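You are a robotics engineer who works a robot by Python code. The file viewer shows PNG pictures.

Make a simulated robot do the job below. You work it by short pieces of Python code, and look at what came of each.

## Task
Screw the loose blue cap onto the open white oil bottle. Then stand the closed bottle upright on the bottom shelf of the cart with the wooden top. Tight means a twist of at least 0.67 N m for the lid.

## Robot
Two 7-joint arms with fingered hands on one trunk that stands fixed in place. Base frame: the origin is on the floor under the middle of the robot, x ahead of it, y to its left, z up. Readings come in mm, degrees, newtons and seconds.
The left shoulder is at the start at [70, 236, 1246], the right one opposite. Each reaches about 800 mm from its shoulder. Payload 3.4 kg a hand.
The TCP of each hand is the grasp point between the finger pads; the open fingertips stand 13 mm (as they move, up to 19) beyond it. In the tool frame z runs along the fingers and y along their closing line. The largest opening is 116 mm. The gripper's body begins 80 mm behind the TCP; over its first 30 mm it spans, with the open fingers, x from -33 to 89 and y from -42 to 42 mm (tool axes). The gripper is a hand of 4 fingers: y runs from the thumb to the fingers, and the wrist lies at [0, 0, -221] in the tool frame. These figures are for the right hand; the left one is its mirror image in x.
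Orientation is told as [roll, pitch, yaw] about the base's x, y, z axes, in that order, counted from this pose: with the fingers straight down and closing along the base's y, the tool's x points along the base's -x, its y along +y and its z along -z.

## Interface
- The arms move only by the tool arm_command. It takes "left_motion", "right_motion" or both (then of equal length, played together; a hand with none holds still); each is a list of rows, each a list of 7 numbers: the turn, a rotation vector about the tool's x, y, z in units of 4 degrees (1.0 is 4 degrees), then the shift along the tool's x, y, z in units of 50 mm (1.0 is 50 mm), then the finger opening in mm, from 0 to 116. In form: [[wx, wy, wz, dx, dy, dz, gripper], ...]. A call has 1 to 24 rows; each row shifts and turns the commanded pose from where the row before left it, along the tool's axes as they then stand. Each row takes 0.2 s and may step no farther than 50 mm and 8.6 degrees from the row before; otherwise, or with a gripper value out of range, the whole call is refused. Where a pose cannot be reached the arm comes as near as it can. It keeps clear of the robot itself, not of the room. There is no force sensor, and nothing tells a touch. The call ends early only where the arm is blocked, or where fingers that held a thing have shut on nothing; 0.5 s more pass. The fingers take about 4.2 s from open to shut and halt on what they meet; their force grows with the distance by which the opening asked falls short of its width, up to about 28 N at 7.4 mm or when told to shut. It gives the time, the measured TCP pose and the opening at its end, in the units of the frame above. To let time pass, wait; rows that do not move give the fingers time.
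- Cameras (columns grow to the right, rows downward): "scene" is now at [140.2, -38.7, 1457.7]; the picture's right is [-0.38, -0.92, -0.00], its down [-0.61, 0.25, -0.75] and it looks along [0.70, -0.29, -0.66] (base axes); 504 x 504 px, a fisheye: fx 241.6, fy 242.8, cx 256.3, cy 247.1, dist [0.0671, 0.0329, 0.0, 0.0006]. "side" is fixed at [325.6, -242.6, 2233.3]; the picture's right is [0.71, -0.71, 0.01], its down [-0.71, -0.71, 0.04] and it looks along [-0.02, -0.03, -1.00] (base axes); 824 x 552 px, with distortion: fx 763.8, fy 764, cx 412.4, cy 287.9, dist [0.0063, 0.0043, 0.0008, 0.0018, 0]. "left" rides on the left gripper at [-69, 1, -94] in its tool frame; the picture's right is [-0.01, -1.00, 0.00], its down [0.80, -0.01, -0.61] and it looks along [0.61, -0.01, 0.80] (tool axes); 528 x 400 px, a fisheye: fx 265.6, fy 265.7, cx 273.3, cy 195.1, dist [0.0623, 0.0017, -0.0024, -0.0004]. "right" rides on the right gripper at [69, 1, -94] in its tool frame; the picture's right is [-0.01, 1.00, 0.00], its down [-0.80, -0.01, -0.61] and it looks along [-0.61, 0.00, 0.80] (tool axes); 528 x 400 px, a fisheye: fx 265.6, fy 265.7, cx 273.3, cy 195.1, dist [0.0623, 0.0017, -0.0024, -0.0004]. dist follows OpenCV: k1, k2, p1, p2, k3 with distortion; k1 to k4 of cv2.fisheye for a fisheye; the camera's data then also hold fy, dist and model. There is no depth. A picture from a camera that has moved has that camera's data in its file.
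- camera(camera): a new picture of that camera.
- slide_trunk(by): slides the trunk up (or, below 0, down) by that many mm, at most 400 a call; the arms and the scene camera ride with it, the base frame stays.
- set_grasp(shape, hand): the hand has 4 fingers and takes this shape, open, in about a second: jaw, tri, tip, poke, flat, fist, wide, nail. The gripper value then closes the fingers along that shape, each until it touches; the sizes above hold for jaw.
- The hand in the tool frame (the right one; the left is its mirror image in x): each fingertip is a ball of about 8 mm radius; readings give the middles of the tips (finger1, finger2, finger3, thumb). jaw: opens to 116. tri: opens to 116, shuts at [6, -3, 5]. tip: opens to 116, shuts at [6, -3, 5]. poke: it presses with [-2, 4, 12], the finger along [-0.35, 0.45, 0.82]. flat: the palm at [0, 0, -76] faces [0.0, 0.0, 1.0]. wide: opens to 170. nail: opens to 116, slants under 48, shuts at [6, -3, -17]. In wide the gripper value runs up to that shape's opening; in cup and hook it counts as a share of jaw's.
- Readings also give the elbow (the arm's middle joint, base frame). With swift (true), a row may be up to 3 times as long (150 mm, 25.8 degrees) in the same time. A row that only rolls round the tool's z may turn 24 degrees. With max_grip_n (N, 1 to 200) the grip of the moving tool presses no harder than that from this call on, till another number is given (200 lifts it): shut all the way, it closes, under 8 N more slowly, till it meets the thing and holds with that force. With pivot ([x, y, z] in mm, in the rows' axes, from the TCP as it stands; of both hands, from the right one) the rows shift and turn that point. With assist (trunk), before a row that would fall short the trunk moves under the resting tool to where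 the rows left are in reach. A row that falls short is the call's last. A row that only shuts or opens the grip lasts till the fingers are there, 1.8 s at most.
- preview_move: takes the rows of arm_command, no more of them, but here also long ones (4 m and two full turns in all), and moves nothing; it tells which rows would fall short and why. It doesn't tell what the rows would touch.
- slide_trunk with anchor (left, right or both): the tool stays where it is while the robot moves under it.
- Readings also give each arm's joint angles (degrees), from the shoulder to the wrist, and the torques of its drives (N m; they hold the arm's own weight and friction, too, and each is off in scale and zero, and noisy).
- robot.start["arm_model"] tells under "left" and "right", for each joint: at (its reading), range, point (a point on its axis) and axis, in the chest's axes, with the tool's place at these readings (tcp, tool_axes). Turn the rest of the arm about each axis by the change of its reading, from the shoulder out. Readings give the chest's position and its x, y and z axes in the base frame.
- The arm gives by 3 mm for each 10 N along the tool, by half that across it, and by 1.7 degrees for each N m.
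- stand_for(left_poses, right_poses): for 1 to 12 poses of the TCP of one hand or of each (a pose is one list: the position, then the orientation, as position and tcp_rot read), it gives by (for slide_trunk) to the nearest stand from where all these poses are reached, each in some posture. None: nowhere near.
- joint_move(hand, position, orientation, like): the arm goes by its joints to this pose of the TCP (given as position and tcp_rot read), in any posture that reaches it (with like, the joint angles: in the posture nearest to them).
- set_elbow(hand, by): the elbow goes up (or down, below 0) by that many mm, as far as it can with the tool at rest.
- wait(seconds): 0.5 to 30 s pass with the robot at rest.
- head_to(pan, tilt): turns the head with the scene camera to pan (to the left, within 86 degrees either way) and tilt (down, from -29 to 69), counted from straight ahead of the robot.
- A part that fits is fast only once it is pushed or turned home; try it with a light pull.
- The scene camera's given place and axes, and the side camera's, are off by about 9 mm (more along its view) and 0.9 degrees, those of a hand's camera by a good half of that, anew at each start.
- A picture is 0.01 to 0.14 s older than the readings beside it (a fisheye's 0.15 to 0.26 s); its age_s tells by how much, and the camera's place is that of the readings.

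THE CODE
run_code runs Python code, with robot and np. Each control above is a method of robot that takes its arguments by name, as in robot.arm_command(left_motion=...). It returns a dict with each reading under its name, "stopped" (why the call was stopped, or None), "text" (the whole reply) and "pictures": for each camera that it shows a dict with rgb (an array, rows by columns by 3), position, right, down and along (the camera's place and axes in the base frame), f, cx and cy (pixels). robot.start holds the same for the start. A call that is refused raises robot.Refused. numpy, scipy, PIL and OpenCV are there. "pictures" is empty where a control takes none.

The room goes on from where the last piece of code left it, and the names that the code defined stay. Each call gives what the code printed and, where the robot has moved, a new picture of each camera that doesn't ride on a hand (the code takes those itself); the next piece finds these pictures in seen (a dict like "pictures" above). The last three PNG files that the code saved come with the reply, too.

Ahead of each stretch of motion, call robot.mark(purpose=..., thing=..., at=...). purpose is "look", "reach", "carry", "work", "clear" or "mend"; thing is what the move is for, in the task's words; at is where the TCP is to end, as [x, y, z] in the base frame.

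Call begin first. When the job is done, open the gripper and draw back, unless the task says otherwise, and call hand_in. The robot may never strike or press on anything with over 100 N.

Request:
begin()

```text
The code runs in /workdir/runs/start0.
t: 0.0
left_position: [472.6, -48.9, 1238.9]
left_tcp_rot: [0.0, 0.1, 0.0]
left_grip_width: 115.8
left_shape: jaw
left_fingertips: [[-19.5, 65.6, 4.1], [19.2, 65.7, 5.1], [18.9, -66.8, 5.0], [-18.5, -66.2, 5.6]]
left_joint angles: [115.5, -1.8, -85.4, 57.2, -69.9, 106.3, -26.9]
left_joint torques: [15.43, 2.35, 3.36, -1.72, 0.05, -0.06, 0.02]
left_elbow: [317.6, 197.7, 1365.5]
right_position: [367.6, -424.3, 1264.5]
right_tcp_rot: [0.0, 0.0, 0.1]
right_grip_width: 115.8
right_shape: jaw
right_fingertips: [[19.6, 65.9, 4.6], [-18.5, 66.4, 4.7], [-18.7, -65.9, 5.2], [18.7, -65.7, 5.3]]
right_joint angles: [8.8, 123.1, 10.5, 97.8, -53.8, 102.9, 102.5]
right_joint torques: [4.47, 8.92, 4.46, -2.89, 0.0, -0.03, -0.08]
right_elbow: [76.8, -461.4, 1400.9]
trunk travel left (down, up): [-753.0, 187.0]
chest position: [2.2, -1.3, 1246.1]
chest axes: [[1.0, 0.0004, -0.0023], [-0.0004, 1.0, 0.0017], [0.0023, -0.0017, 1.0]]
head pan, tilt: [-22.7, 40.8]
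at 0 s; pictures: scene, side
```

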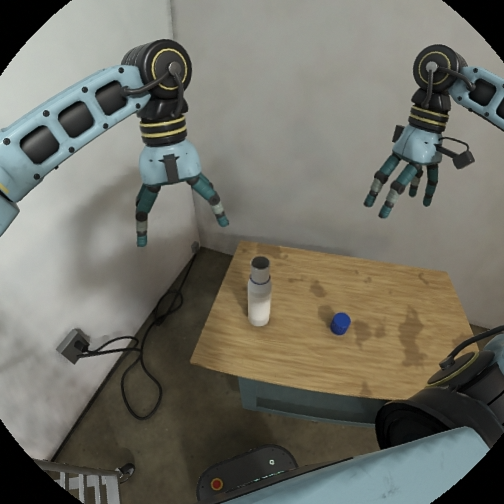

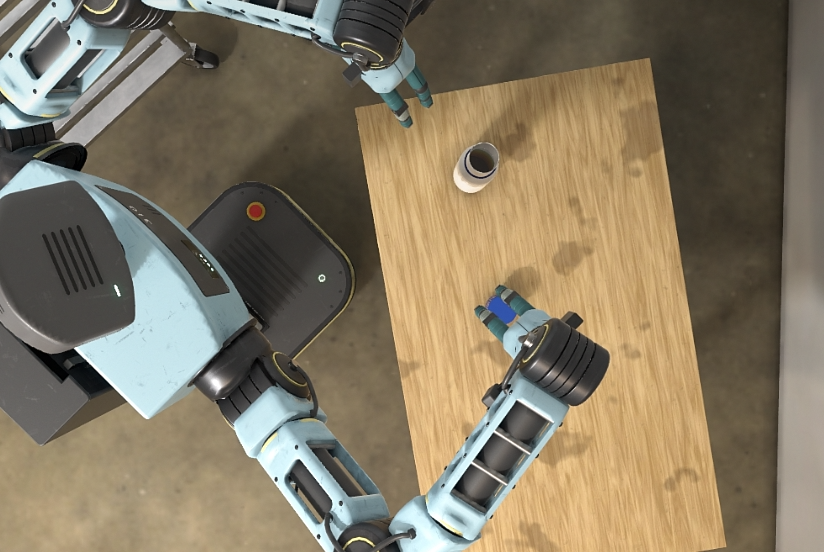

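```python
import json, cv2
from PIL import Image
s=robot.start
print(s.keys())
for k,v in s.items():
    if k not in('pictures','text'): print(k,v)
for k,p in s['pictures'].items():
    print(k,{a:b for a,b in p.items() if a!='rgb'})
def save(p,name,box=None,sc=2):
    im=Image.fromarray(np.array(p['rgb']).astype('uint8'))
    if box: im=im.crop(box)
    im=im.resize((int(im.width*sc),int(im.height*sc)),Image.LANCZOS)
    im.save(name)
save(s['pictures']['scene'],'a.png',None,2.5)
L=robot.camera(camera='left');R=robot.camera(camera='right')
print(L['text'])
save(L['pictures']['left'],'b.png');save(R['pictures']['right'],'c.png')
print([m for m in dir(robot) if not m.startswith('_')])
```

```text
dict_keys(['stopped', 'text', 't', 'left_position', 'left_tcp_rot', 'left_grip_width', 'left_shape', 'left_fingertips', 'left_joint angles', 'left_joint torques', 'left_elbow', 'right_position', 'right_tcp_rot', 'right_grip_width', 'right_shape', 'right_fingertips', 'right_joint angles', 'right_joint torques', 'right_elbow', 'trunk travel left (down, up)', 'chest position', 'chest axes', 'head pan, tilt', 'pictures', 'arm_model'])
stopped None
t 0.0
left_position [472.6, -48.9, 1238.9]
left_tcp_rot [0.0, 0.1, 0.0]
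left_grip_width 115.8
left_shape jaw
left_fingertips [[-19.5, 65.6, 4.1], [19.2, 65.7, 5.1], [18.9, -66.8, 5.0], [-18.5, -66.2, 5.6]]
left_joint angles [115.5, -1.8, -85.4, 57.2, -69.9, 106.3, -26.9]
left_joint torques [15.43, 2.35, 3.36, -1.72, 0.05, -0.06, 0.02]
left_elbow [317.6, 197.7, 1365.5]
right_position [367.6, -424.3, 1264.5]
right_tcp_rot [0.0, 0.0, 0.1]
right_grip_width 115.8
right_shape jaw
right_fingertips [[19.6, 65.9, 4.6], [-18.5, 66.4, 4.7], [-18.7, -65.9, 5.2], [18.7, -65.7, 5.3]]
right_joint angles [8.8, 123.1, 10.5, 97.8, -53.8, 102.9, 102.5]
right_joint torques [4.47, 8.92, 4.46, -2.89, 0.0, -0.03, -0.08]
right_elbow [76.8, -461.4, 1400.9]
trunk travel left (down, up) [-753.0, 187.0]
chest position [2.2, -1.3, 1246.1]
chest axes [[1.0, 0.0004, -0.0023], [-0.0004, 1.0, 0.0017], [0.0023, -0.0017, 1.0]]
head pan, tilt [-22.7, 40.8]
arm_model {'left': {'at': [115.55, -1.85, -85.38, 57.24, -69.89, 106.35, -26.92], 'range': [[-66.0, 170.0], [-23.0, 147.0], [-147.0, 147.0], [2.0, 144.0], [-164.0, 164.0], [-115.0, 115.0], [-172.0, 172.0]], 'point': [[67.1, 171.3, 0.0], [67.1, 238.2, -0.2], [141.0, 235.6, 35.4], [311.6, 201.0, 120.1], [376.4, 132.7, 157.3], [465.9, -43.7, 216.1], [466.1, -43.8, 161.1]], 'axis': [[0.0, -1.0, 0.0017], [-0.4334, 0.0015, 0.9012], [-0.9007, 0.0315, -0.4332], [0.4296, -0.082, -0.8993], [-0.4337, 0.8548, -0.2852], [0.8915, 0.453, 0.0023], [-0.0038, 0.0024, 1.0]], 'slides': [False, False, False, False, False, False, False], 'tcp': [466.8, -44.2, -5.3], 'tool_axes': [[-1.0, -0.0004, -0.0038], [-0.0004, 1.0, -0.0024], [0.0038, -0.0024, -1.0]]}, 'right': {'at': [8.76, 123.12, 10.49, 97.78, -53.85, 102.91, 102.49], 'range': [[-66.0, 170.0], [-23.0, 147.0], [-147.0, 147.0], [2.0, 144.0], [-164.0, 164.0], [-115.0, 115.0], [-172.0, 172.0]],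 'point': [[67.1, -167.1, 0.5], [67.1, -234.0, 0.6], [60.1, -302.6, 45.1], [71.1, -459.9, 157.4], [164.7, -462.7, 195.9], [360.9, -418.8, 242.7], [361.1, -419.0, 187.7]], 'axis': [[0.0, -1.0, 0.0017], [-0.988, -0.0003, -0.1547], [-0.0845, -0.8366, 0.5413], [-0.3073, 0.5386, 0.7845], [0.9506, 0.2123, 0.2266], [-0.2173, 0.9761, -0.0033], [0.0039, -0.0026, -1.0]], 'slides': [False, False, False, False, False, False, False], 'tcp': [361.8, -419.4, 21.3], 'tool_axes': [[-1.0, -0.0011, -0.0039], [-0.0011, 1.0, -0.0026], [0.0039, -0.0026, -1.0]]}}
scene {'position': array([ 140.2,  -38.7, 1457.7]), 'right': array([-3.848e-01, -9.230e-01, -7.000e-04]), 'down': array([-0.6054,  0.253 , -0.7547]), 'along': array([ 0.6967, -0.29  , -0.6561]), 'f': 241.6, 'cx': 256.3, 'cy': 247.1, 'fy': 242.8, 'dist': array([0.0671, 0.0329, 0.    , 0.0006]), 'model': 'fisheye', 'age_s': 0.229}
right {'position': array([ 299. , -423. , 1358.2]), 'right': array([7.6e-03, 1.0e+00, 5.0e-04]), 'down': array([ 0.7945, -0.0063,  0.6073]), 'along': array([ 0.6073, -0.0042, -0.7945]), 'f': 265.6, 'cx': 273.3, 'cy': 195.1, 'fy': 265.7, 'dist': array([ 0.0623,  0.0017, -0.0024, -0.0004]), 'model': 'fisheye', 'age_s': 0.178}
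left {'position': array([ 541.7,  -47.3, 1333.3]), 'right': array([ 0.0098, -1.    , -0.0019]), 'down': array([-0.7941, -0.009 ,  0.6077]), 'along': array([-0.6077, -0.0044, -0.7941]), 'f': 265.6, 'cx': 273.3, 'cy': 195.1, 'fy': 265.7, 'dist': array([ 0.0623,  0.0017, -0.0024, -0.0004]), 'model': 'fisheye', 'age_s': 0.178}
side {'position': array([ 325.6, -242.6, 2233.3]), 'right': array([ 0.7074, -0.7068,  0.0066]), 'down': array([-0.7065, -0.7067,  0.0376]), 'along': array([-0.0219, -0.0312, -0.9993]), 'f': 763.8, 'cx': 412.4, 'cy': 287.9, 'fy': 764.0, 'dist': array([0.0063, 0.0043, 0.0008, 0.0018, 0.    ]), 'model': 'radial', 'age_s': 0.029}
taken
['Refused', 'start']
at 0 s; pictures: a.png, b.png, c.png
```

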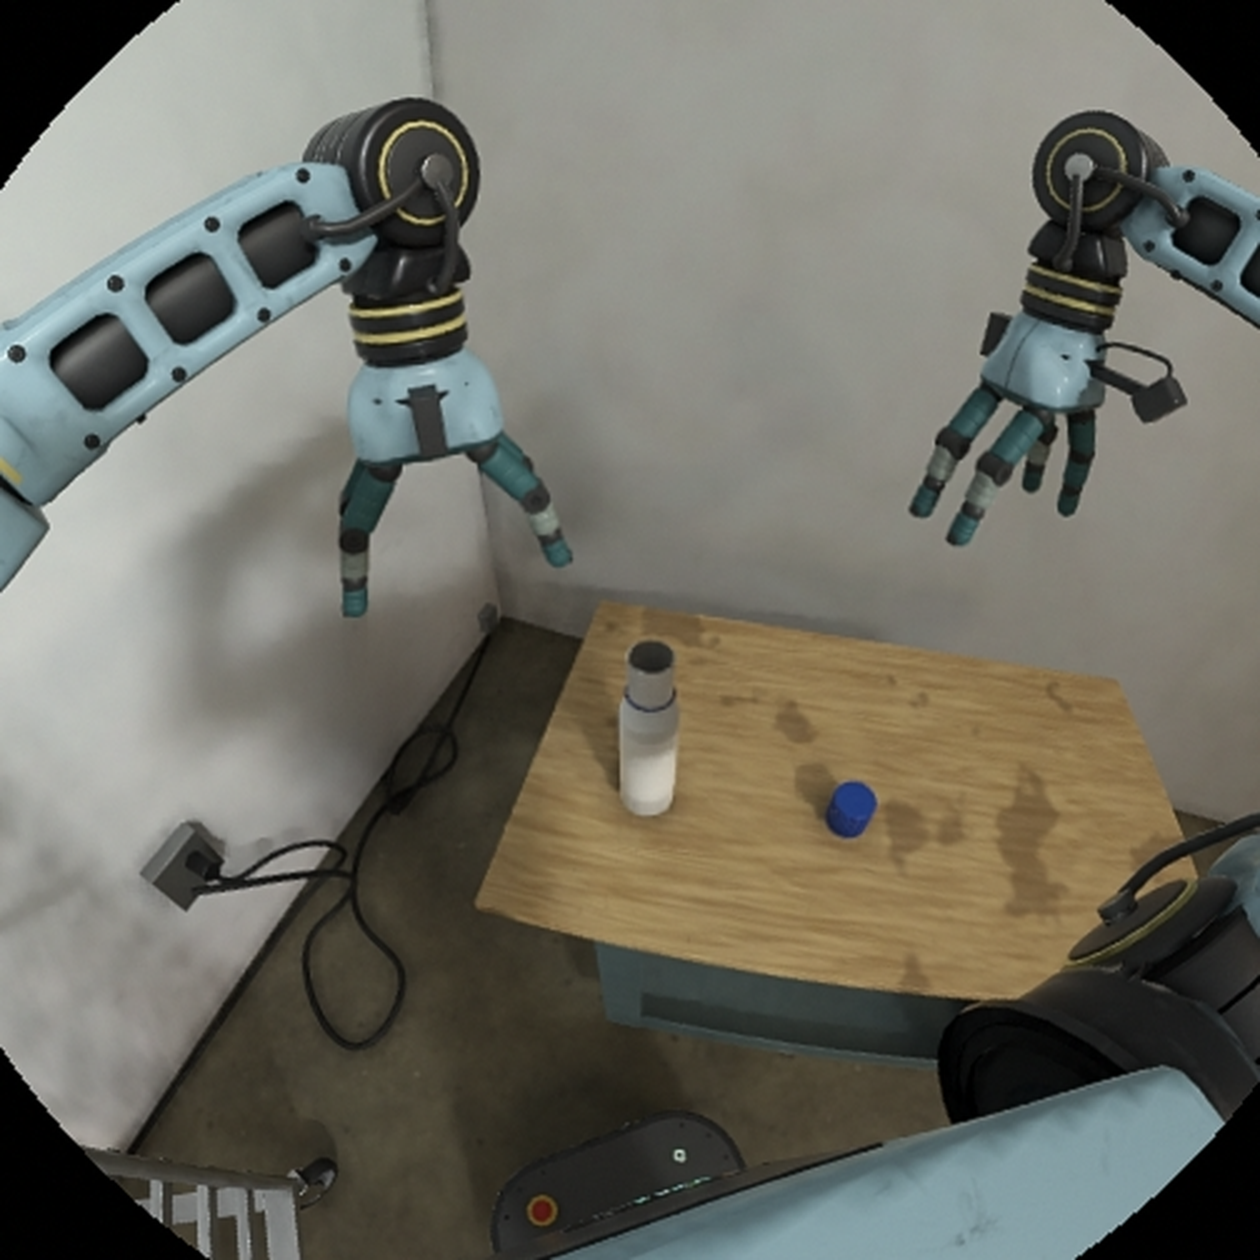

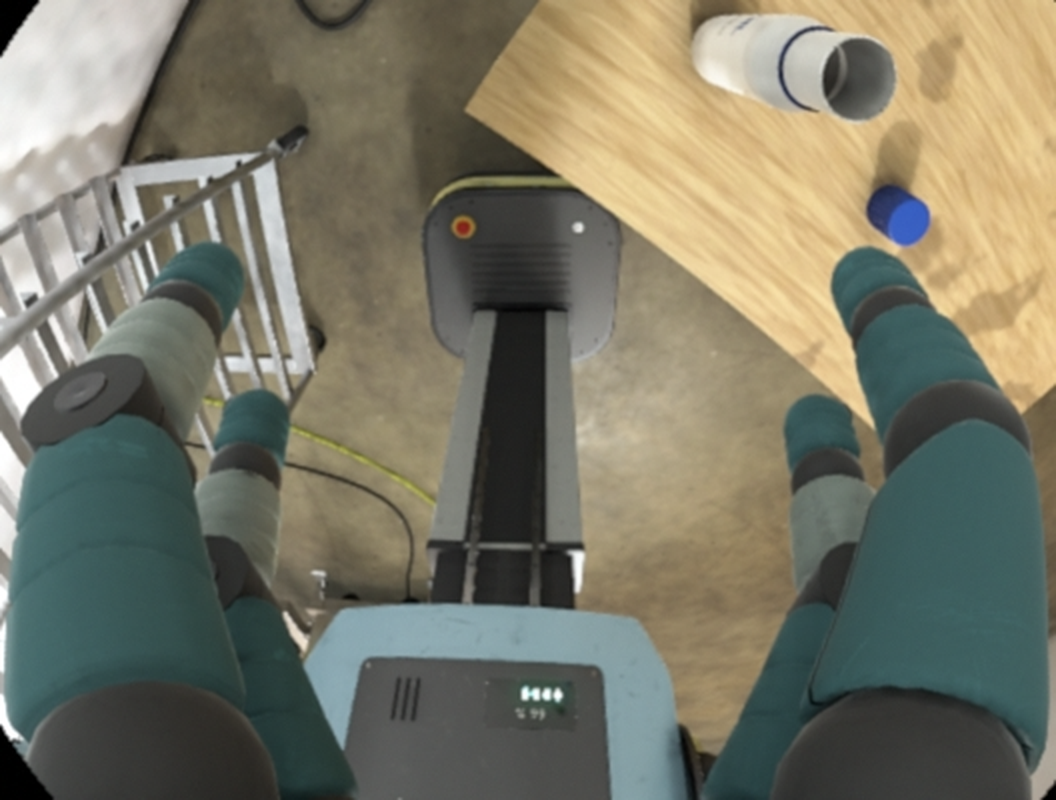

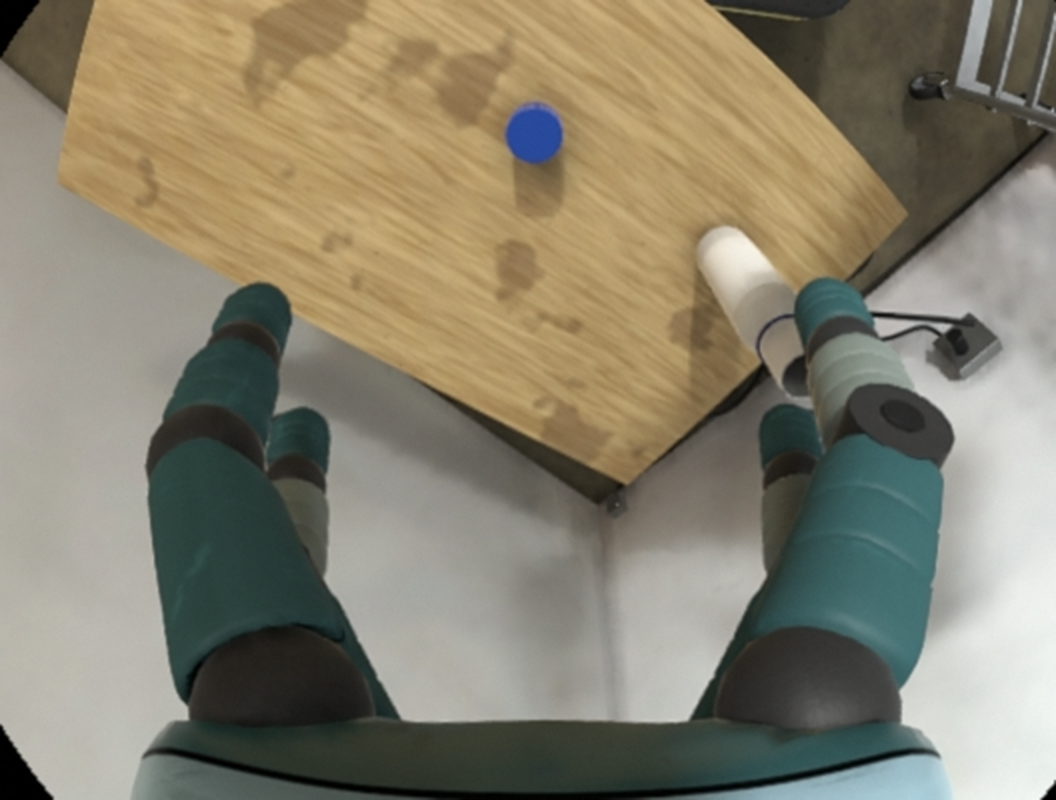

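```python
from scipy.spatial.transform import Rotation as Rot
from scipy.optimize import least_squares
from PIL import ImageDraw
def Kof(p): return np.array([[p['f'],0,p['cx']],[0,p.get('fy',p['f']),p['cy']],[0,0,1.]])
def Rof(p): return np.array([p['right'],p['down'],p['along']],float)
def ray(p,u,v):
    pt=np.array([[[u,v]]],float)
    if p.get('model')=='fisheye':
        xd=(u-p['cx'])/p['f'];yd=(v-p['cy'])/p['fy'];rd=np.hypot(xd,yd);k=p['dist'];th=rd
        for i in range(30):
            f=th*(1+k[0]*th**2+k[1]*th**4+k[2]*th**6+k[3]*th**8)-rd
            th-=f/(1+3*k[0]*th**2+5*k[1]*th**4+7*k[2]*th**6+9*k[3]*th**8)
        d=np.array([xd/max(rd,1e-9)*np.sin(th),yd/max(rd,1e-9)*np.sin(th),np.cos(th)])
    else:
        n=cv2.undistortPoints(pt,Kof(p),np.array(p['dist'],float))[0,0];d=np.array([n[0],n[1],1.])
    d=Rof(p).T@d
    return np.array(p['position'],float),d/np.linalg.norm(d)
def proj(p,X):
    X=np.atleast_2d(np.array(X,float));c=(X-np.array(p['position']))@Rof(p).T
    if p.get('model')=='fisheye':
        r=np.hypot(c[:,0],c[:,1]);th=np.arctan2(r,c[:,2]);k=p['dist']
        rd=th*(1+k[0]*th**2+k[1]*th**4+k[2]*th**6+k[3]*th**8)
        return np.stack([p['cx']+p['f']*rd*c[:,0]/np.maximum(r,1e-9),p['cy']+p['fy']*rd*c[:,1]/np.maximum(r,1e-9)],1)
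    return cv2.projectPoints(c,np.zeros(3),np.zeros(3),Kof(p),np.array(p['dist'],float))[0][:,0]
def onz(p,u,v,z):
    o,d=ray(p,u,v);return o+d*(z-o[2])/d[2]
def tri(obs):
    A=np.zeros((3,3));b=np.zeros(3);rs=[ray(*o) for o in obs]
    for o,d in rs:
        M=np.eye(3)-np.outer(d,d);A+=M;b+=M@o
    X=np.linalg.solve(A,b)
    return X.round(1),[round(float(np.linalg.norm(np.cross(X-o,d))),1) for o,d in rs]
def crop(p,box,sc,pts=None,grid=10):
    im=Image.fromarray(np.array(p['rgb']).astype('uint8')).crop(box)
    im=im.resize((int(im.width*sc),int(im.height*sc)),Image.BICUBIC);d=ImageDraw.Draw(im)
    if grid:
        for u in range((box[0]//grid+1)*grid,box[2],grid):
            x=(u-box[0]+.5)*sc;d.line([x,0,x,6],fill='red');d.text((x-8,7),str(u),fill='red')
        for v in range((box[1]//grid+1)*grid,box[3],grid):
            y=(v-box[1]+.5)*sc;d.line([0,y,6,y],fill='red');d.text((8,y-5),str(v),fill='red')
    if pts is not None:
        for u,v in pts:
            x=(u-box[0]+.5)*sc;y=(v-box[1]+.5)*sc;d.ellipse([x-1,y-1,x+1,y+1],fill=(255,0,0))
    return im
def hcat(ims,name):
    W=sum(i.width for i in ims);H=max(i.height for i in ims);o=Image.new('RGB',(W,H));x=0
    for i in ims:o.paste(i,(x,0));x+=i.width
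    o.save(name)
P0=dict(s['pictures'])
np.set_printoptions(suppress=True,precision=2,linewidth=150)
hcat([crop(P0['scene'],(235,245,365,345),8)],'a.png')
hcat([crop(P0['side'],(440,130,530,335),5),crop(P0['left'],(335,0,475,130),7)],'b.png')
hcat([crop(P0['right'],(240,40,420,210),6)],'c.png')
```

```text
at 0 s; pictures: a.png, b.png, c.png
```

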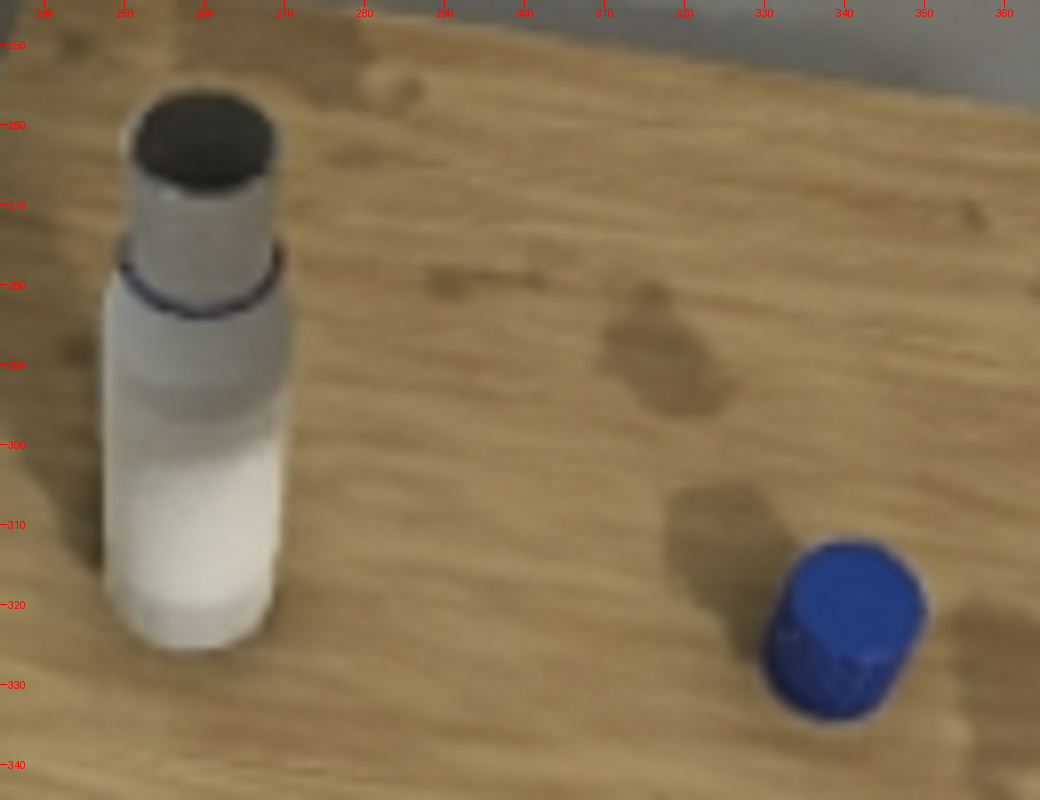

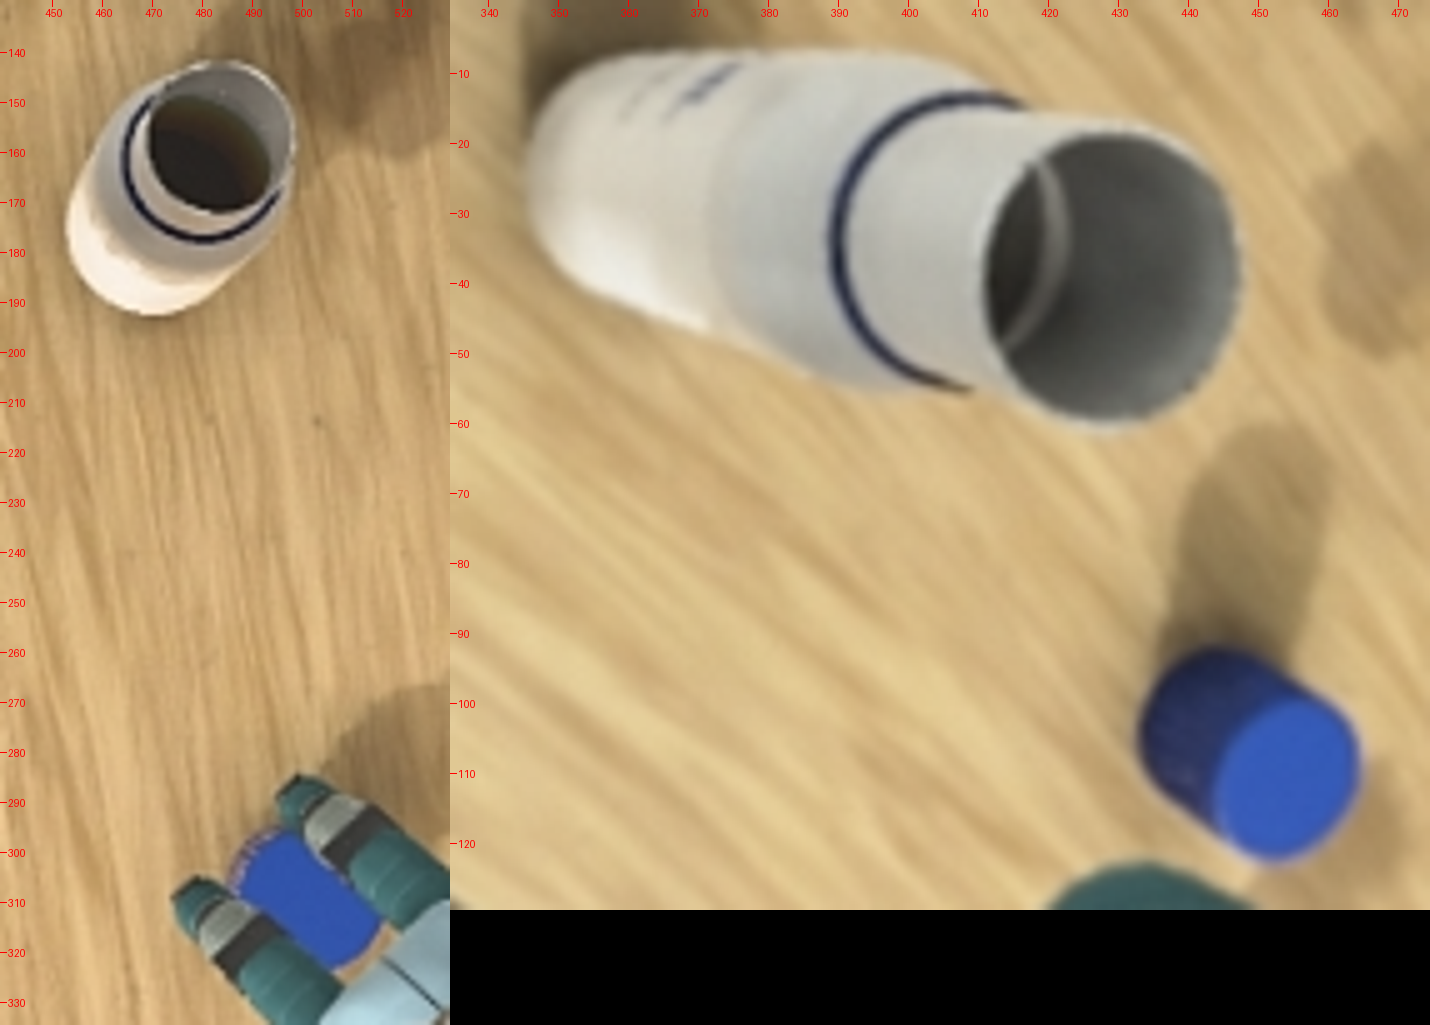

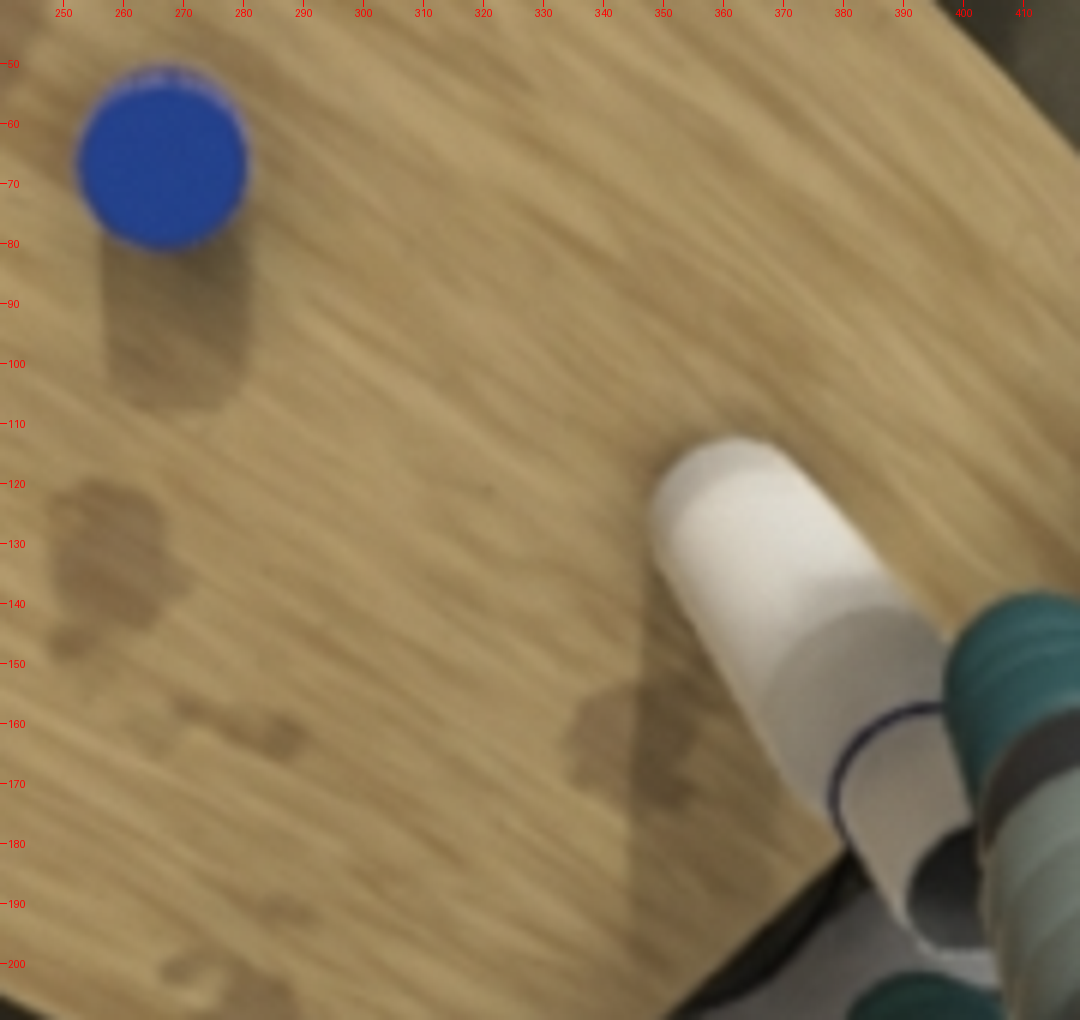

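```python
sc,sd,lf,rt=P0['scene'],P0['side'],P0['left'],P0['right']
print('mouth',tri([(sc,259.9,262.2),(sd,483.7,156.8),(lf,429,39)]))
print('captop',tri([(sc,341.6,318.9),(rt,266.6,67.3),(lf,454,111),(sd,502,309)]))
print('bot bottom',tri([(sc,258,317),(rt,362.5,125.5),(lf,359,25),(sd,470,175.5)]))
print('corner near-left',tri([(sc,190,362),(sd,355.5,108),(lf,233,55),(rt,453.5,106.5)]))
print('corner far-left',tri([(sc,239.5,240.5),(sd,650,58.5),(rt,313,242)]))
print('corner far-right',tri([(sc,447,272),(sd,725,547),(rt,28.5,91)]))
print('stain',tri([(sc,317.5,290),(sd,569,257),(rt,258,133),(lf,469,33)]))
print('dot',tri([(sd,503,213.7),(rt,320.6,121.2)]))
```

```text
mouth (array([ 529.4, -214.1, 1039.1]), [3.7, 7.3, 8.0])
captop (array([ 391.7, -432.7,  835.6]), [6.3, 3.7, 6.7, 8.4])
bot bottom (array([ 531.4, -212.1,  783.4]), [5.3, 1.7, 5.1, 10.6])
corner near-left (array([465.2,  32.8, 773.8]), [4.4, 7.5, 2.0, 3.1])
corner far-left (array([ 921.3, -294.7,  784.2]), [10.0, 7.7, 7.6])
corner far-right (array([  374.8, -1063.6,   785.4]), [7.9, 8.6, 10.6])
stain (array([ 555.5, -458.4,  782.6]), [6.7, 10.0, 2.1, 11.4])
dot (array([ 516.9, -313.4,  794.1]), [5.7, 5.7])
at 0 s; pictures: none, as the robot has not moved
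```

```python
def gam(im,g=0.6):
    a=np.array(im)/255.;return Image.fromarray((a**g*255).astype('uint8'))
gam(crop(sc,(180,340,440,460),5,grid=20)).save('a.png')
crop(lf,(0,40,200,300),4,grid=20).save('b.png')
crop(sd,(0,0,824,552),1.8,grid=50).save('c.png')
```

```text
at 0 s; pictures: a.png, b.png, c.png
```

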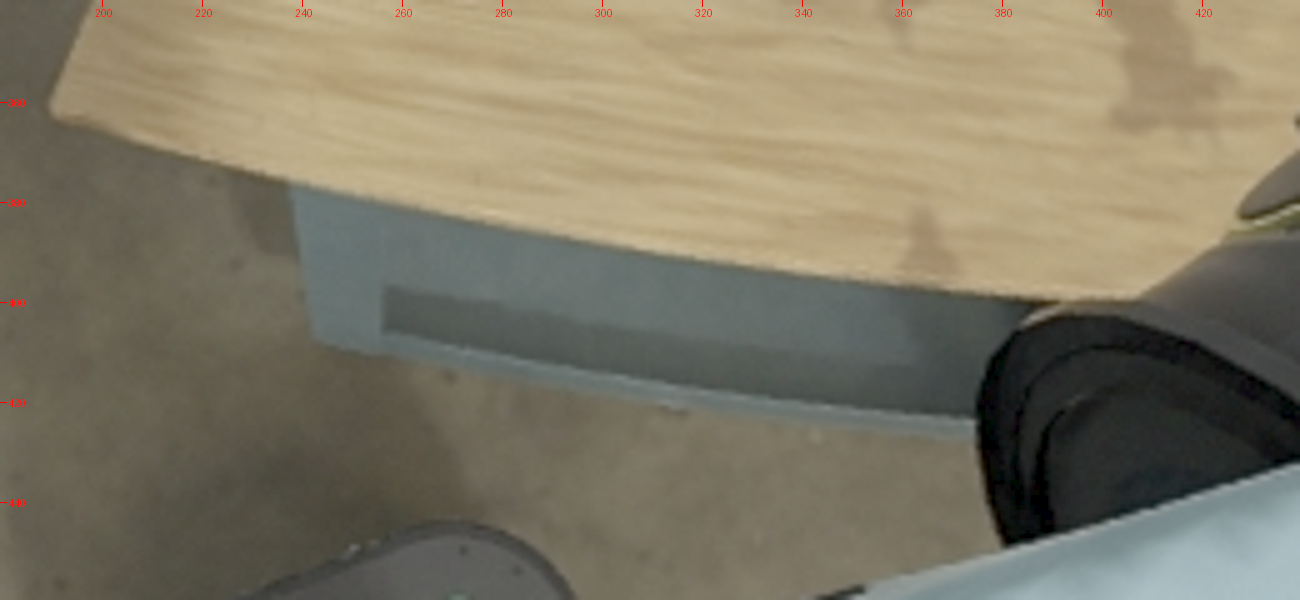

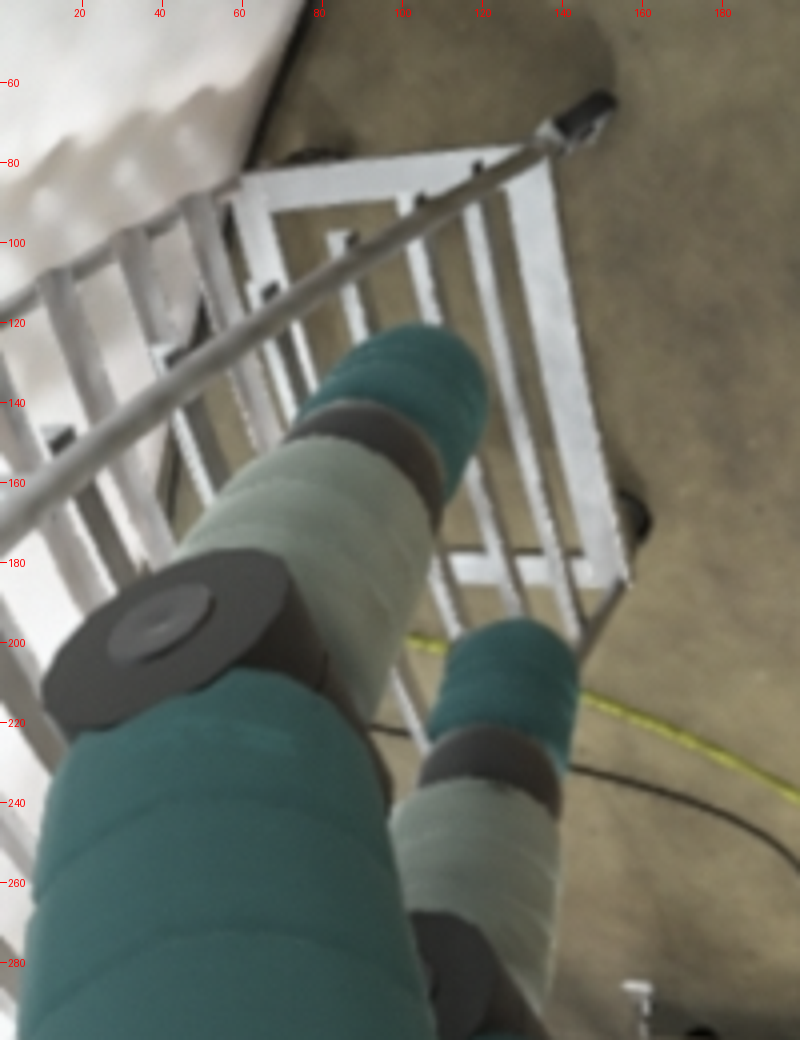

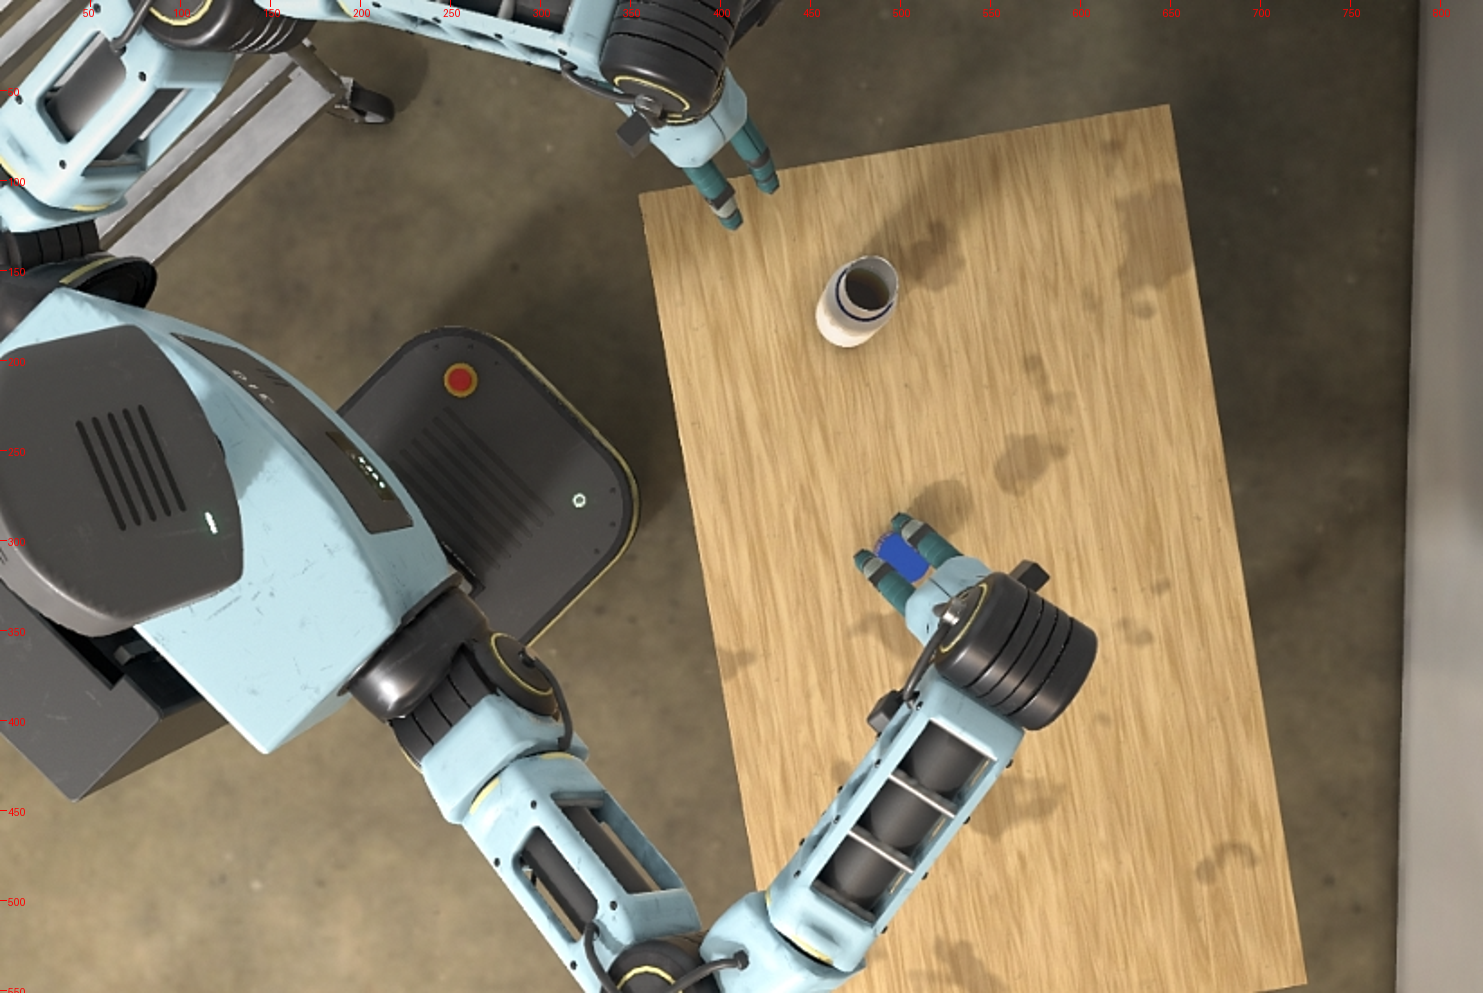

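```python
A=np.array([465.2,32.8]);B=np.array([921.3,-294.7]);C=np.array([374.8,-1063.6])
n=(B-A)/np.linalg.norm(B-A);t=(C-B)/np.linalg.norm(C-B);print(n,t,np.linalg.norm(B-A),np.linalg.norm(C-B),A@n,A@t)
def onplane(p,u,v,dist):
    o,d=ray(p,u,v);N=np.array([n[0],n[1],0]);return o+d*((A@n+dist)-o@N)/(d@N)
for uv in [(242,408),(256,406),(256,410),(320,417),(320,420.5),(374,423),(374,427),(237,377),(256,397),(360,412),(256,382),(190,362),(300,391)]:
    print(uv,[ (onplane(sc,*uv,dd).round(0), round((onplane(sc,*uv,dd)[:2]-A)@t)) for dd in (0,20,40)])
print('robot base', tri([(sd,256,211),(sc,216.5,484.5),(lf,231,113.5)]),tri([(sd,321.5,278),(sc,271.5,462),(lf,289,113.5)]))
print('rack caster', tri([(sd,190,50),(sc,120,474),(lf,137,73)]))
```

```text
[ 0.81 -0.58] [-0.58 -0.82] 561.5010774700258 943.3289246068944 358.74502842918065 -296.23995693384853
(242, 408) [(array([388., -75., 338.]), 132), (array([410., -78., 237.]), 122), (array([433., -81., 136.]), 112)]
(256, 406) [(array([ 352., -125.,  441.]), 194), (array([ 371., -133.,  349.]), 189), (array([ 390., -140.,  258.]), 185)]
(256, 410) [(array([ 352., -125.,  365.]), 194), (array([ 371., -133.,  267.]), 189), (array([ 390., -140.,  169.]), 185)]
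(320, 417) [(array([ 207., -327.,  459.]), 443), (array([ 213., -353.,  369.]), 461), (array([ 219., -379.,  279.]), 478)]
(320, 420.5) [(array([ 199., -338.,  396.]), 457), (array([ 204., -365.,  300.]), 476), (array([ 209., -392.,  205.]), 495)]
(374, 423) [(array([  83., -499.,  467.]), 655), (array([  78., -541.,  378.]), 692), (array([  73., -582.,  289.]), 728)]
(374, 427) [(array([  66., -523.,  394.]), 685), (array([  59., -567.,  299.]), 724), (array([  53., -610.,  203.]), 763)]
(237, 377) [(array([384., -80., 754.]), 139), (array([406., -83., 691.]), 129), (array([428., -87., 628.]), 119)]
(256, 397) [(array([ 352., -125.,  580.]), 194), (array([ 371., -133.,  501.]), 190), (array([ 390., -141.,  422.]), 185)]
(360, 412) [(array([ 146., -412.,  609.]), 548), (array([ 146., -446.,  533.]), 575), (array([ 147., -479.,  456.]), 602)]
(256, 382) [(array([ 352., -125.,  749.]), 195), (array([ 371., -133.,  685.]), 190), (array([ 390., -141.,  621.]), 185)]
(190, 362) [(array([468.,  36., 776.]), -4), (array([497.,  43., 714.]), -27), (array([526.,  50., 653.]), -49)]
(300, 391) [(array([ 277., -229.,  746.]), 323), (array([ 289., -247.,  682.]), 330), (array([ 301., -264.,  618.]), 337)]
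robot base (array([136.7, 136.1, 215.1]), [7.9, 6.6, 1.4]) (array([ 135.3, -114.7,  211.7]), [6.1, 7.6, 3.6])
rack caster (array([315. , 613.4,  67.8]), [12.4, 1.6, 11.6])
at 0 s; pictures: none, as the robot has not moved
```

```python
R0=np.diag([-1.,1,-1])
def Rrpy(r): return Rot.from_euler('xyz',r,degrees=True).as_matrix()@R0
def rpy(R): return Rot.from_matrix(R@R0).as_euler('xyz',degrees=True)
AM=s['arm_model']
def fk(hand,q,chest,cax=None):
    m=AM[hand];Rr=np.eye(3);tt=np.zeros(3);pts=[]
    for i in range(7):
        a=np.array(m['axis'][i]);a=a/np.linalg.norm(a);p=np.array(m['point'][i])
        pts.append(Rr@p+tt)
        Ri=Rot.from_rotvec(a*np.radians(q[i]-m['at'][i])).as_matrix()
        tt=Rr@(p-Ri@p)+tt;Rr=Rr@Ri
    Cx=np.array(s['chest axes'] if cax is None else cax).T
    T=np.array(m['tool_axes']).T
    return Cx@(Rr@np.array(m['tcp'])+tt)+chest,Cx@Rr@T,np.array([Cx@p+chest for p in pts])
def ik(hand,p,R,chest,q0,w=0.02):
    rg=np.array(AM[hand]['range']);q0=np.array(q0,float)
    def f(q):
        pp,RR,_=fk(hand,q,chest)
        return np.r_[pp-p,Rot.from_matrix(RR@R.T).as_rotvec()*300,w*(q-q0)]
    r=least_squares(f,np.clip(q0,rg[:,0]+.1,rg[:,1]-.1),bounds=(rg[:,0],rg[:,1]))
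    return r.x,np.linalg.norm(r.fun[:6])
ch0=np.array(s['chest position'])
for h in('left','right'):
    p,R_,pts=fk(h,s[h+'_joint angles'],ch0);print(p,rpy(R_),pts[3])
def Rside(yaw,pitch=0):
    # left hand, tool z horizontal at heading yaw (pitched down), tool x down
    y_,p_=np.radians(yaw),np.radians(pitch)
    z=np.array([np.cos(y_)*np.cos(p_),np.sin(y_)*np.cos(p_),-np.sin(p_)]);y=np.array([-np.sin(y_),np.cos(y_),0]);x=np.cross(y,z)
    return np.array([x,y,z]).T
print(Rside(-45),rpy(Rside(-45,10)))
def circ(c,r,N=40):
    a=np.linspace(0,2*np.pi,N,endpoint=False);return np.array(c)+np.stack([r*np.cos(a),r*np.sin(a),0*a],1)
# per-camera overlay
def model(c,z0):
    return np.vstack([circ([*c,z0],32),circ([*c,z0+150],33),circ([*c,z0+207],26),circ([*c,z0+256],24)])
ims=[]
for p,uv,box,k in[(sc,(259.9,262.2),(235,245,285,335),8),(lf,(429,39),(335,0,455,70),6),(sd,(483.7,156.8),(440,130,510,200),6)]:
    c=onz(p,*uv,1039);print(c)
    ims.append(crop(p,box,k,proj(p,model(c[:2],783))))
hcat(ims,'a.png')
ims=[]
for p,uv,box,k in[(sc,(341.6,318.9),(320,300,360,345),10),(lf,(454,111),(425,85,475,130),10),(rt,(266.6,67.3),(245,45,290,90),10)]:
    c=onz(p,*uv,835);print(c)
    ims.append(crop(p,box,k,proj(p,np.vstack([circ(c,26.5),circ(c-[0,0,50],26.5)]))))
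hcat(ims,'b.png')
```

```text
[ 469.53  -45.02 1239.39] [-0.1  -0.06  0.16] [ 314.13  199.86 1365.62]
[ 364.19 -420.3  1265.98] [ 0.01 -0.13  0.11] [  73.75 -461.49 1402.48]
[[ 0.    0.71  0.71]
 [ 0.    0.71 -0.71]
 [-1.    0.   -0.  ]] [ -0. -80. -45.]
[ 529.23 -210.22 1039.  ]
[ 536.03 -219.24 1039.  ]
[ 521.99 -213.92 1039.  ]
[ 393.67 -426.42  835.  ]
[ 394.56 -440.05  835.  ]
[ 393.16 -436.19  835.  ]
at 0 s; pictures: a.png, b.png
```

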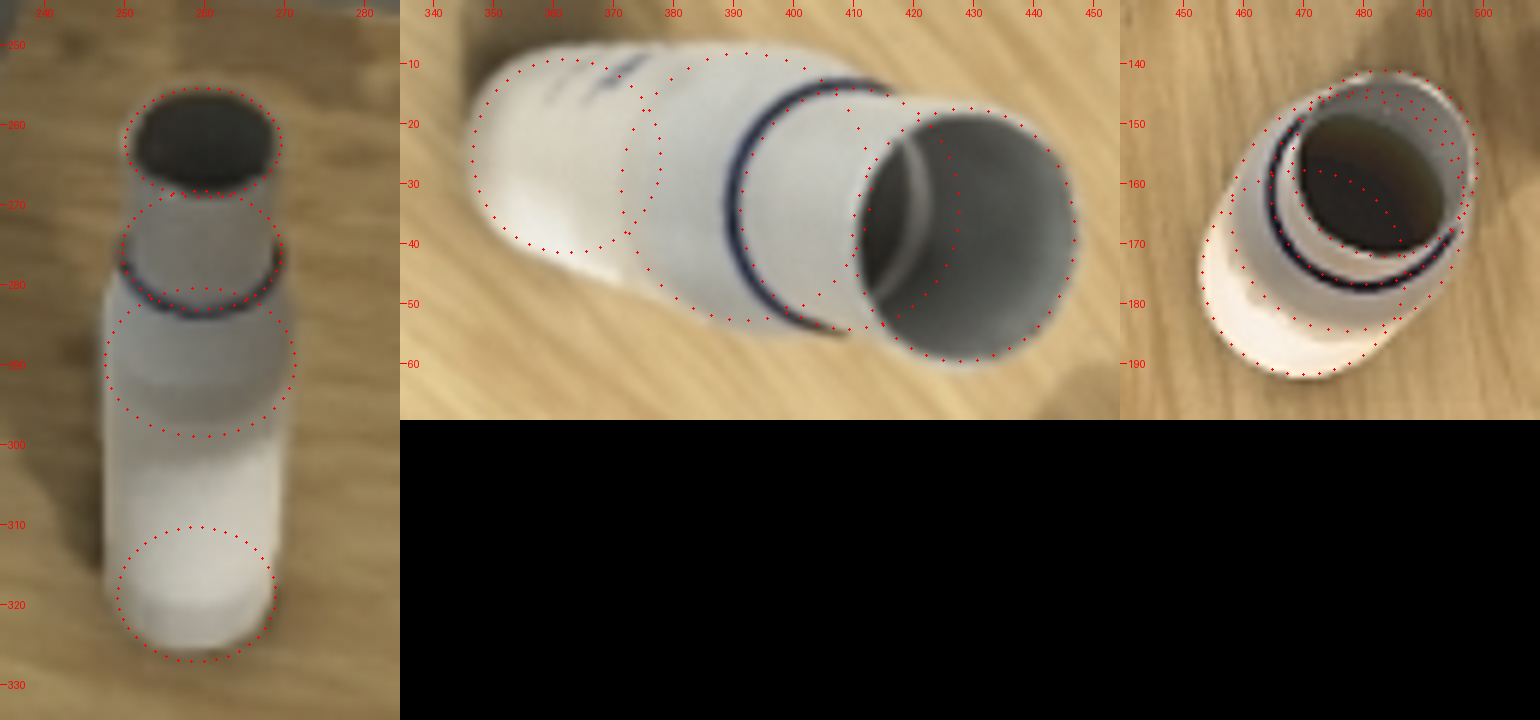

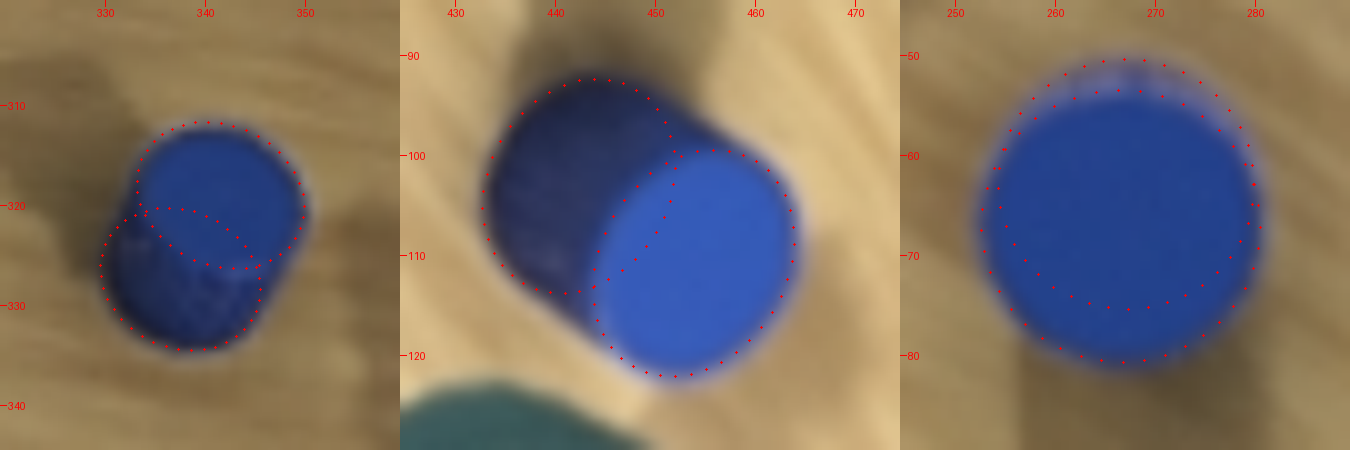

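```python
for dz in(-60,-100,-140,-180,-220):
    ch=ch0+[0,0,dz];print(dz)
    for h,p,R_ in[('right',[393,-435,820],Rrpy([0,0,120])),('right',[530,-214,1100],Rrpy([0,0,120])),('right',[530,-214,1030],Rrpy([0,0,120])),('left',[530,-214,885],Rside(-45)),('left',[450,-134,885],Rside(-45)),('left',[530,-214,885],Rside(-45,20))]:
        q,e=ik(h,np.array(p),R_,ch,s[h+'_joint angles']);print('  ',h,p,q.round(0),round(e,1),fk(h,q,ch)[2][3].round(0))
print(robot.stand_for(left_poses=[[530,-214,885,*rpy(Rside(-45,1))]],right_poses=[[393,-435,820,0,0,120],[530,-214,1100,0,0,120]])['text'])
```

```text
-60
   right [393, -435, 820] [   8.   77.  -25.  102. -106.   77.  -12.] 0.0 [ 105. -499. 1118.]
   right [530, -214, 1100] [-50. 147.  53.  80. -55.  85.   4.] 0.0 [ 265. -365. 1329.]
   right [530, -214, 1030] [-53. 147.  47.  85. -57.  75.   5.] 0.0 [ 274. -367. 1315.]
   left [530, -214, 885] [  19.  -11.  -49.   64. -139.   -7. -124.] 0.0 [173. 165. 942.]
   left [450, -134, 885] [  -2.    4.  -45.   95. -157.    0. -112.] 0.0 [ 78. 236. 911.]
   left [530, -214, 885] [  11.  -23.  -30.   75. -164.   28. -121.] 15.8 [140. 117. 949.]
-100
   right [393, -435, 820] [   6.   81.  -19.  106. -102.   80.  -11.] 0.0 [ 102. -504. 1099.]
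   right [530, -214, 1100] [-51. 147.  60.  75. -57.  93.   4.] 0.0 [ 266. -363. 1290.]
   right [530, -214, 1030] [-51. 147.  50.  82. -55.  81.   5.] 0.0 [ 268. -366. 1285.]
   left [530, -214, 885] [  14.  -13.  -42.   73. -163.    3. -107.] 0.0 [155. 155. 898.]
   left [450, -134, 885] [  -4.    2.  -43.  103. -164.    8. -107.] 0.0 [ 70. 229. 871.]
   left [530, -214, 885] [  12.  -23.  -30.   80. -164.   34. -119.] 24.9 [144. 117. 910.]
-140
   right [393, -435, 820] [  4.  85. -13. 108. -97.  83. -11.] 0.0 [  99. -507. 1080.]
   right [530, -214, 1100] [-56. 147.  75.  69. -65. 104.   5.] 0.1 [ 277. -361. 1236.]
   right [530, -214, 1030] [-50. 147.  54.  79. -56.  87.   4.] 0.0 [ 265. -365. 1250.]
   left [530, -214, 885] [  12.  -16.  -40.   81. -164.   11. -110.] 0.0 [147. 145. 859.]
   left [450, -134, 885] [  -6.   -1.  -41.  109. -164.   16. -110.] 0.0 [ 63. 215. 832.]
   left [530, -214, 885] [  68.    4.  -88.   85. -164.   39.  -29.] 27.5 [ 325.  230. 1005.]
-180
   right [393, -435, 820] [ -8. 100.  -3. 109. -84.  76. -11.] 0.0 [ 104. -504. 1110.]
   right [530, -214, 1100] [-61. 147.  90.  66. -73. 113.   6.] 10.2 [ 283. -360. 1186.]
   right [530, -214, 1030] [-51. 147.  62.  74. -59.  95.   4.] 0.0 [ 267. -363. 1208.]
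   left [530, -214, 885] [  11.  -20.  -36.   86. -164.   19. -115.] 0.1 [138. 126. 824.]
   left [450, -134, 885] [  -7.   -6.  -39.  115. -164.   25. -114.] 0.0 [ 56. 192. 795.]
   left [530, -214, 885] [  85.    3. -101.   89. -164.   41.   -8.] 13.4 [ 342.  225. 1037.]
-220
   right [393, -435, 820] [ -3.  89.   6. 109. -90.  93. -11.] 0.1 [  98. -509. 1023.]
   right [530, -214, 1100] [-57. 147.  89.  64. -71. 115.   5.] 25.7 [ 274. -360. 1161.]
   right [530, -214, 1030] [-61. 147.  85.  67. -71. 109.   6.] 0.4 [ 285. -360. 1142.]
   left [530, -214, 885] [  11.  -23.  -34.   91. -164.   25. -117.] 6.0 [140. 115. 790.]
   left [450, -134, 885] [ -10.  -14.  -37.  120. -164.   33. -120.] 0.1 [ 47. 156. 764.]
   left [530, -214, 885] [  83.    5.  -94.   92. -163.   44.  -15.] 0.0 [342. 234. 988.]
by: -200.0
at 0 s; pictures: scene, side
```

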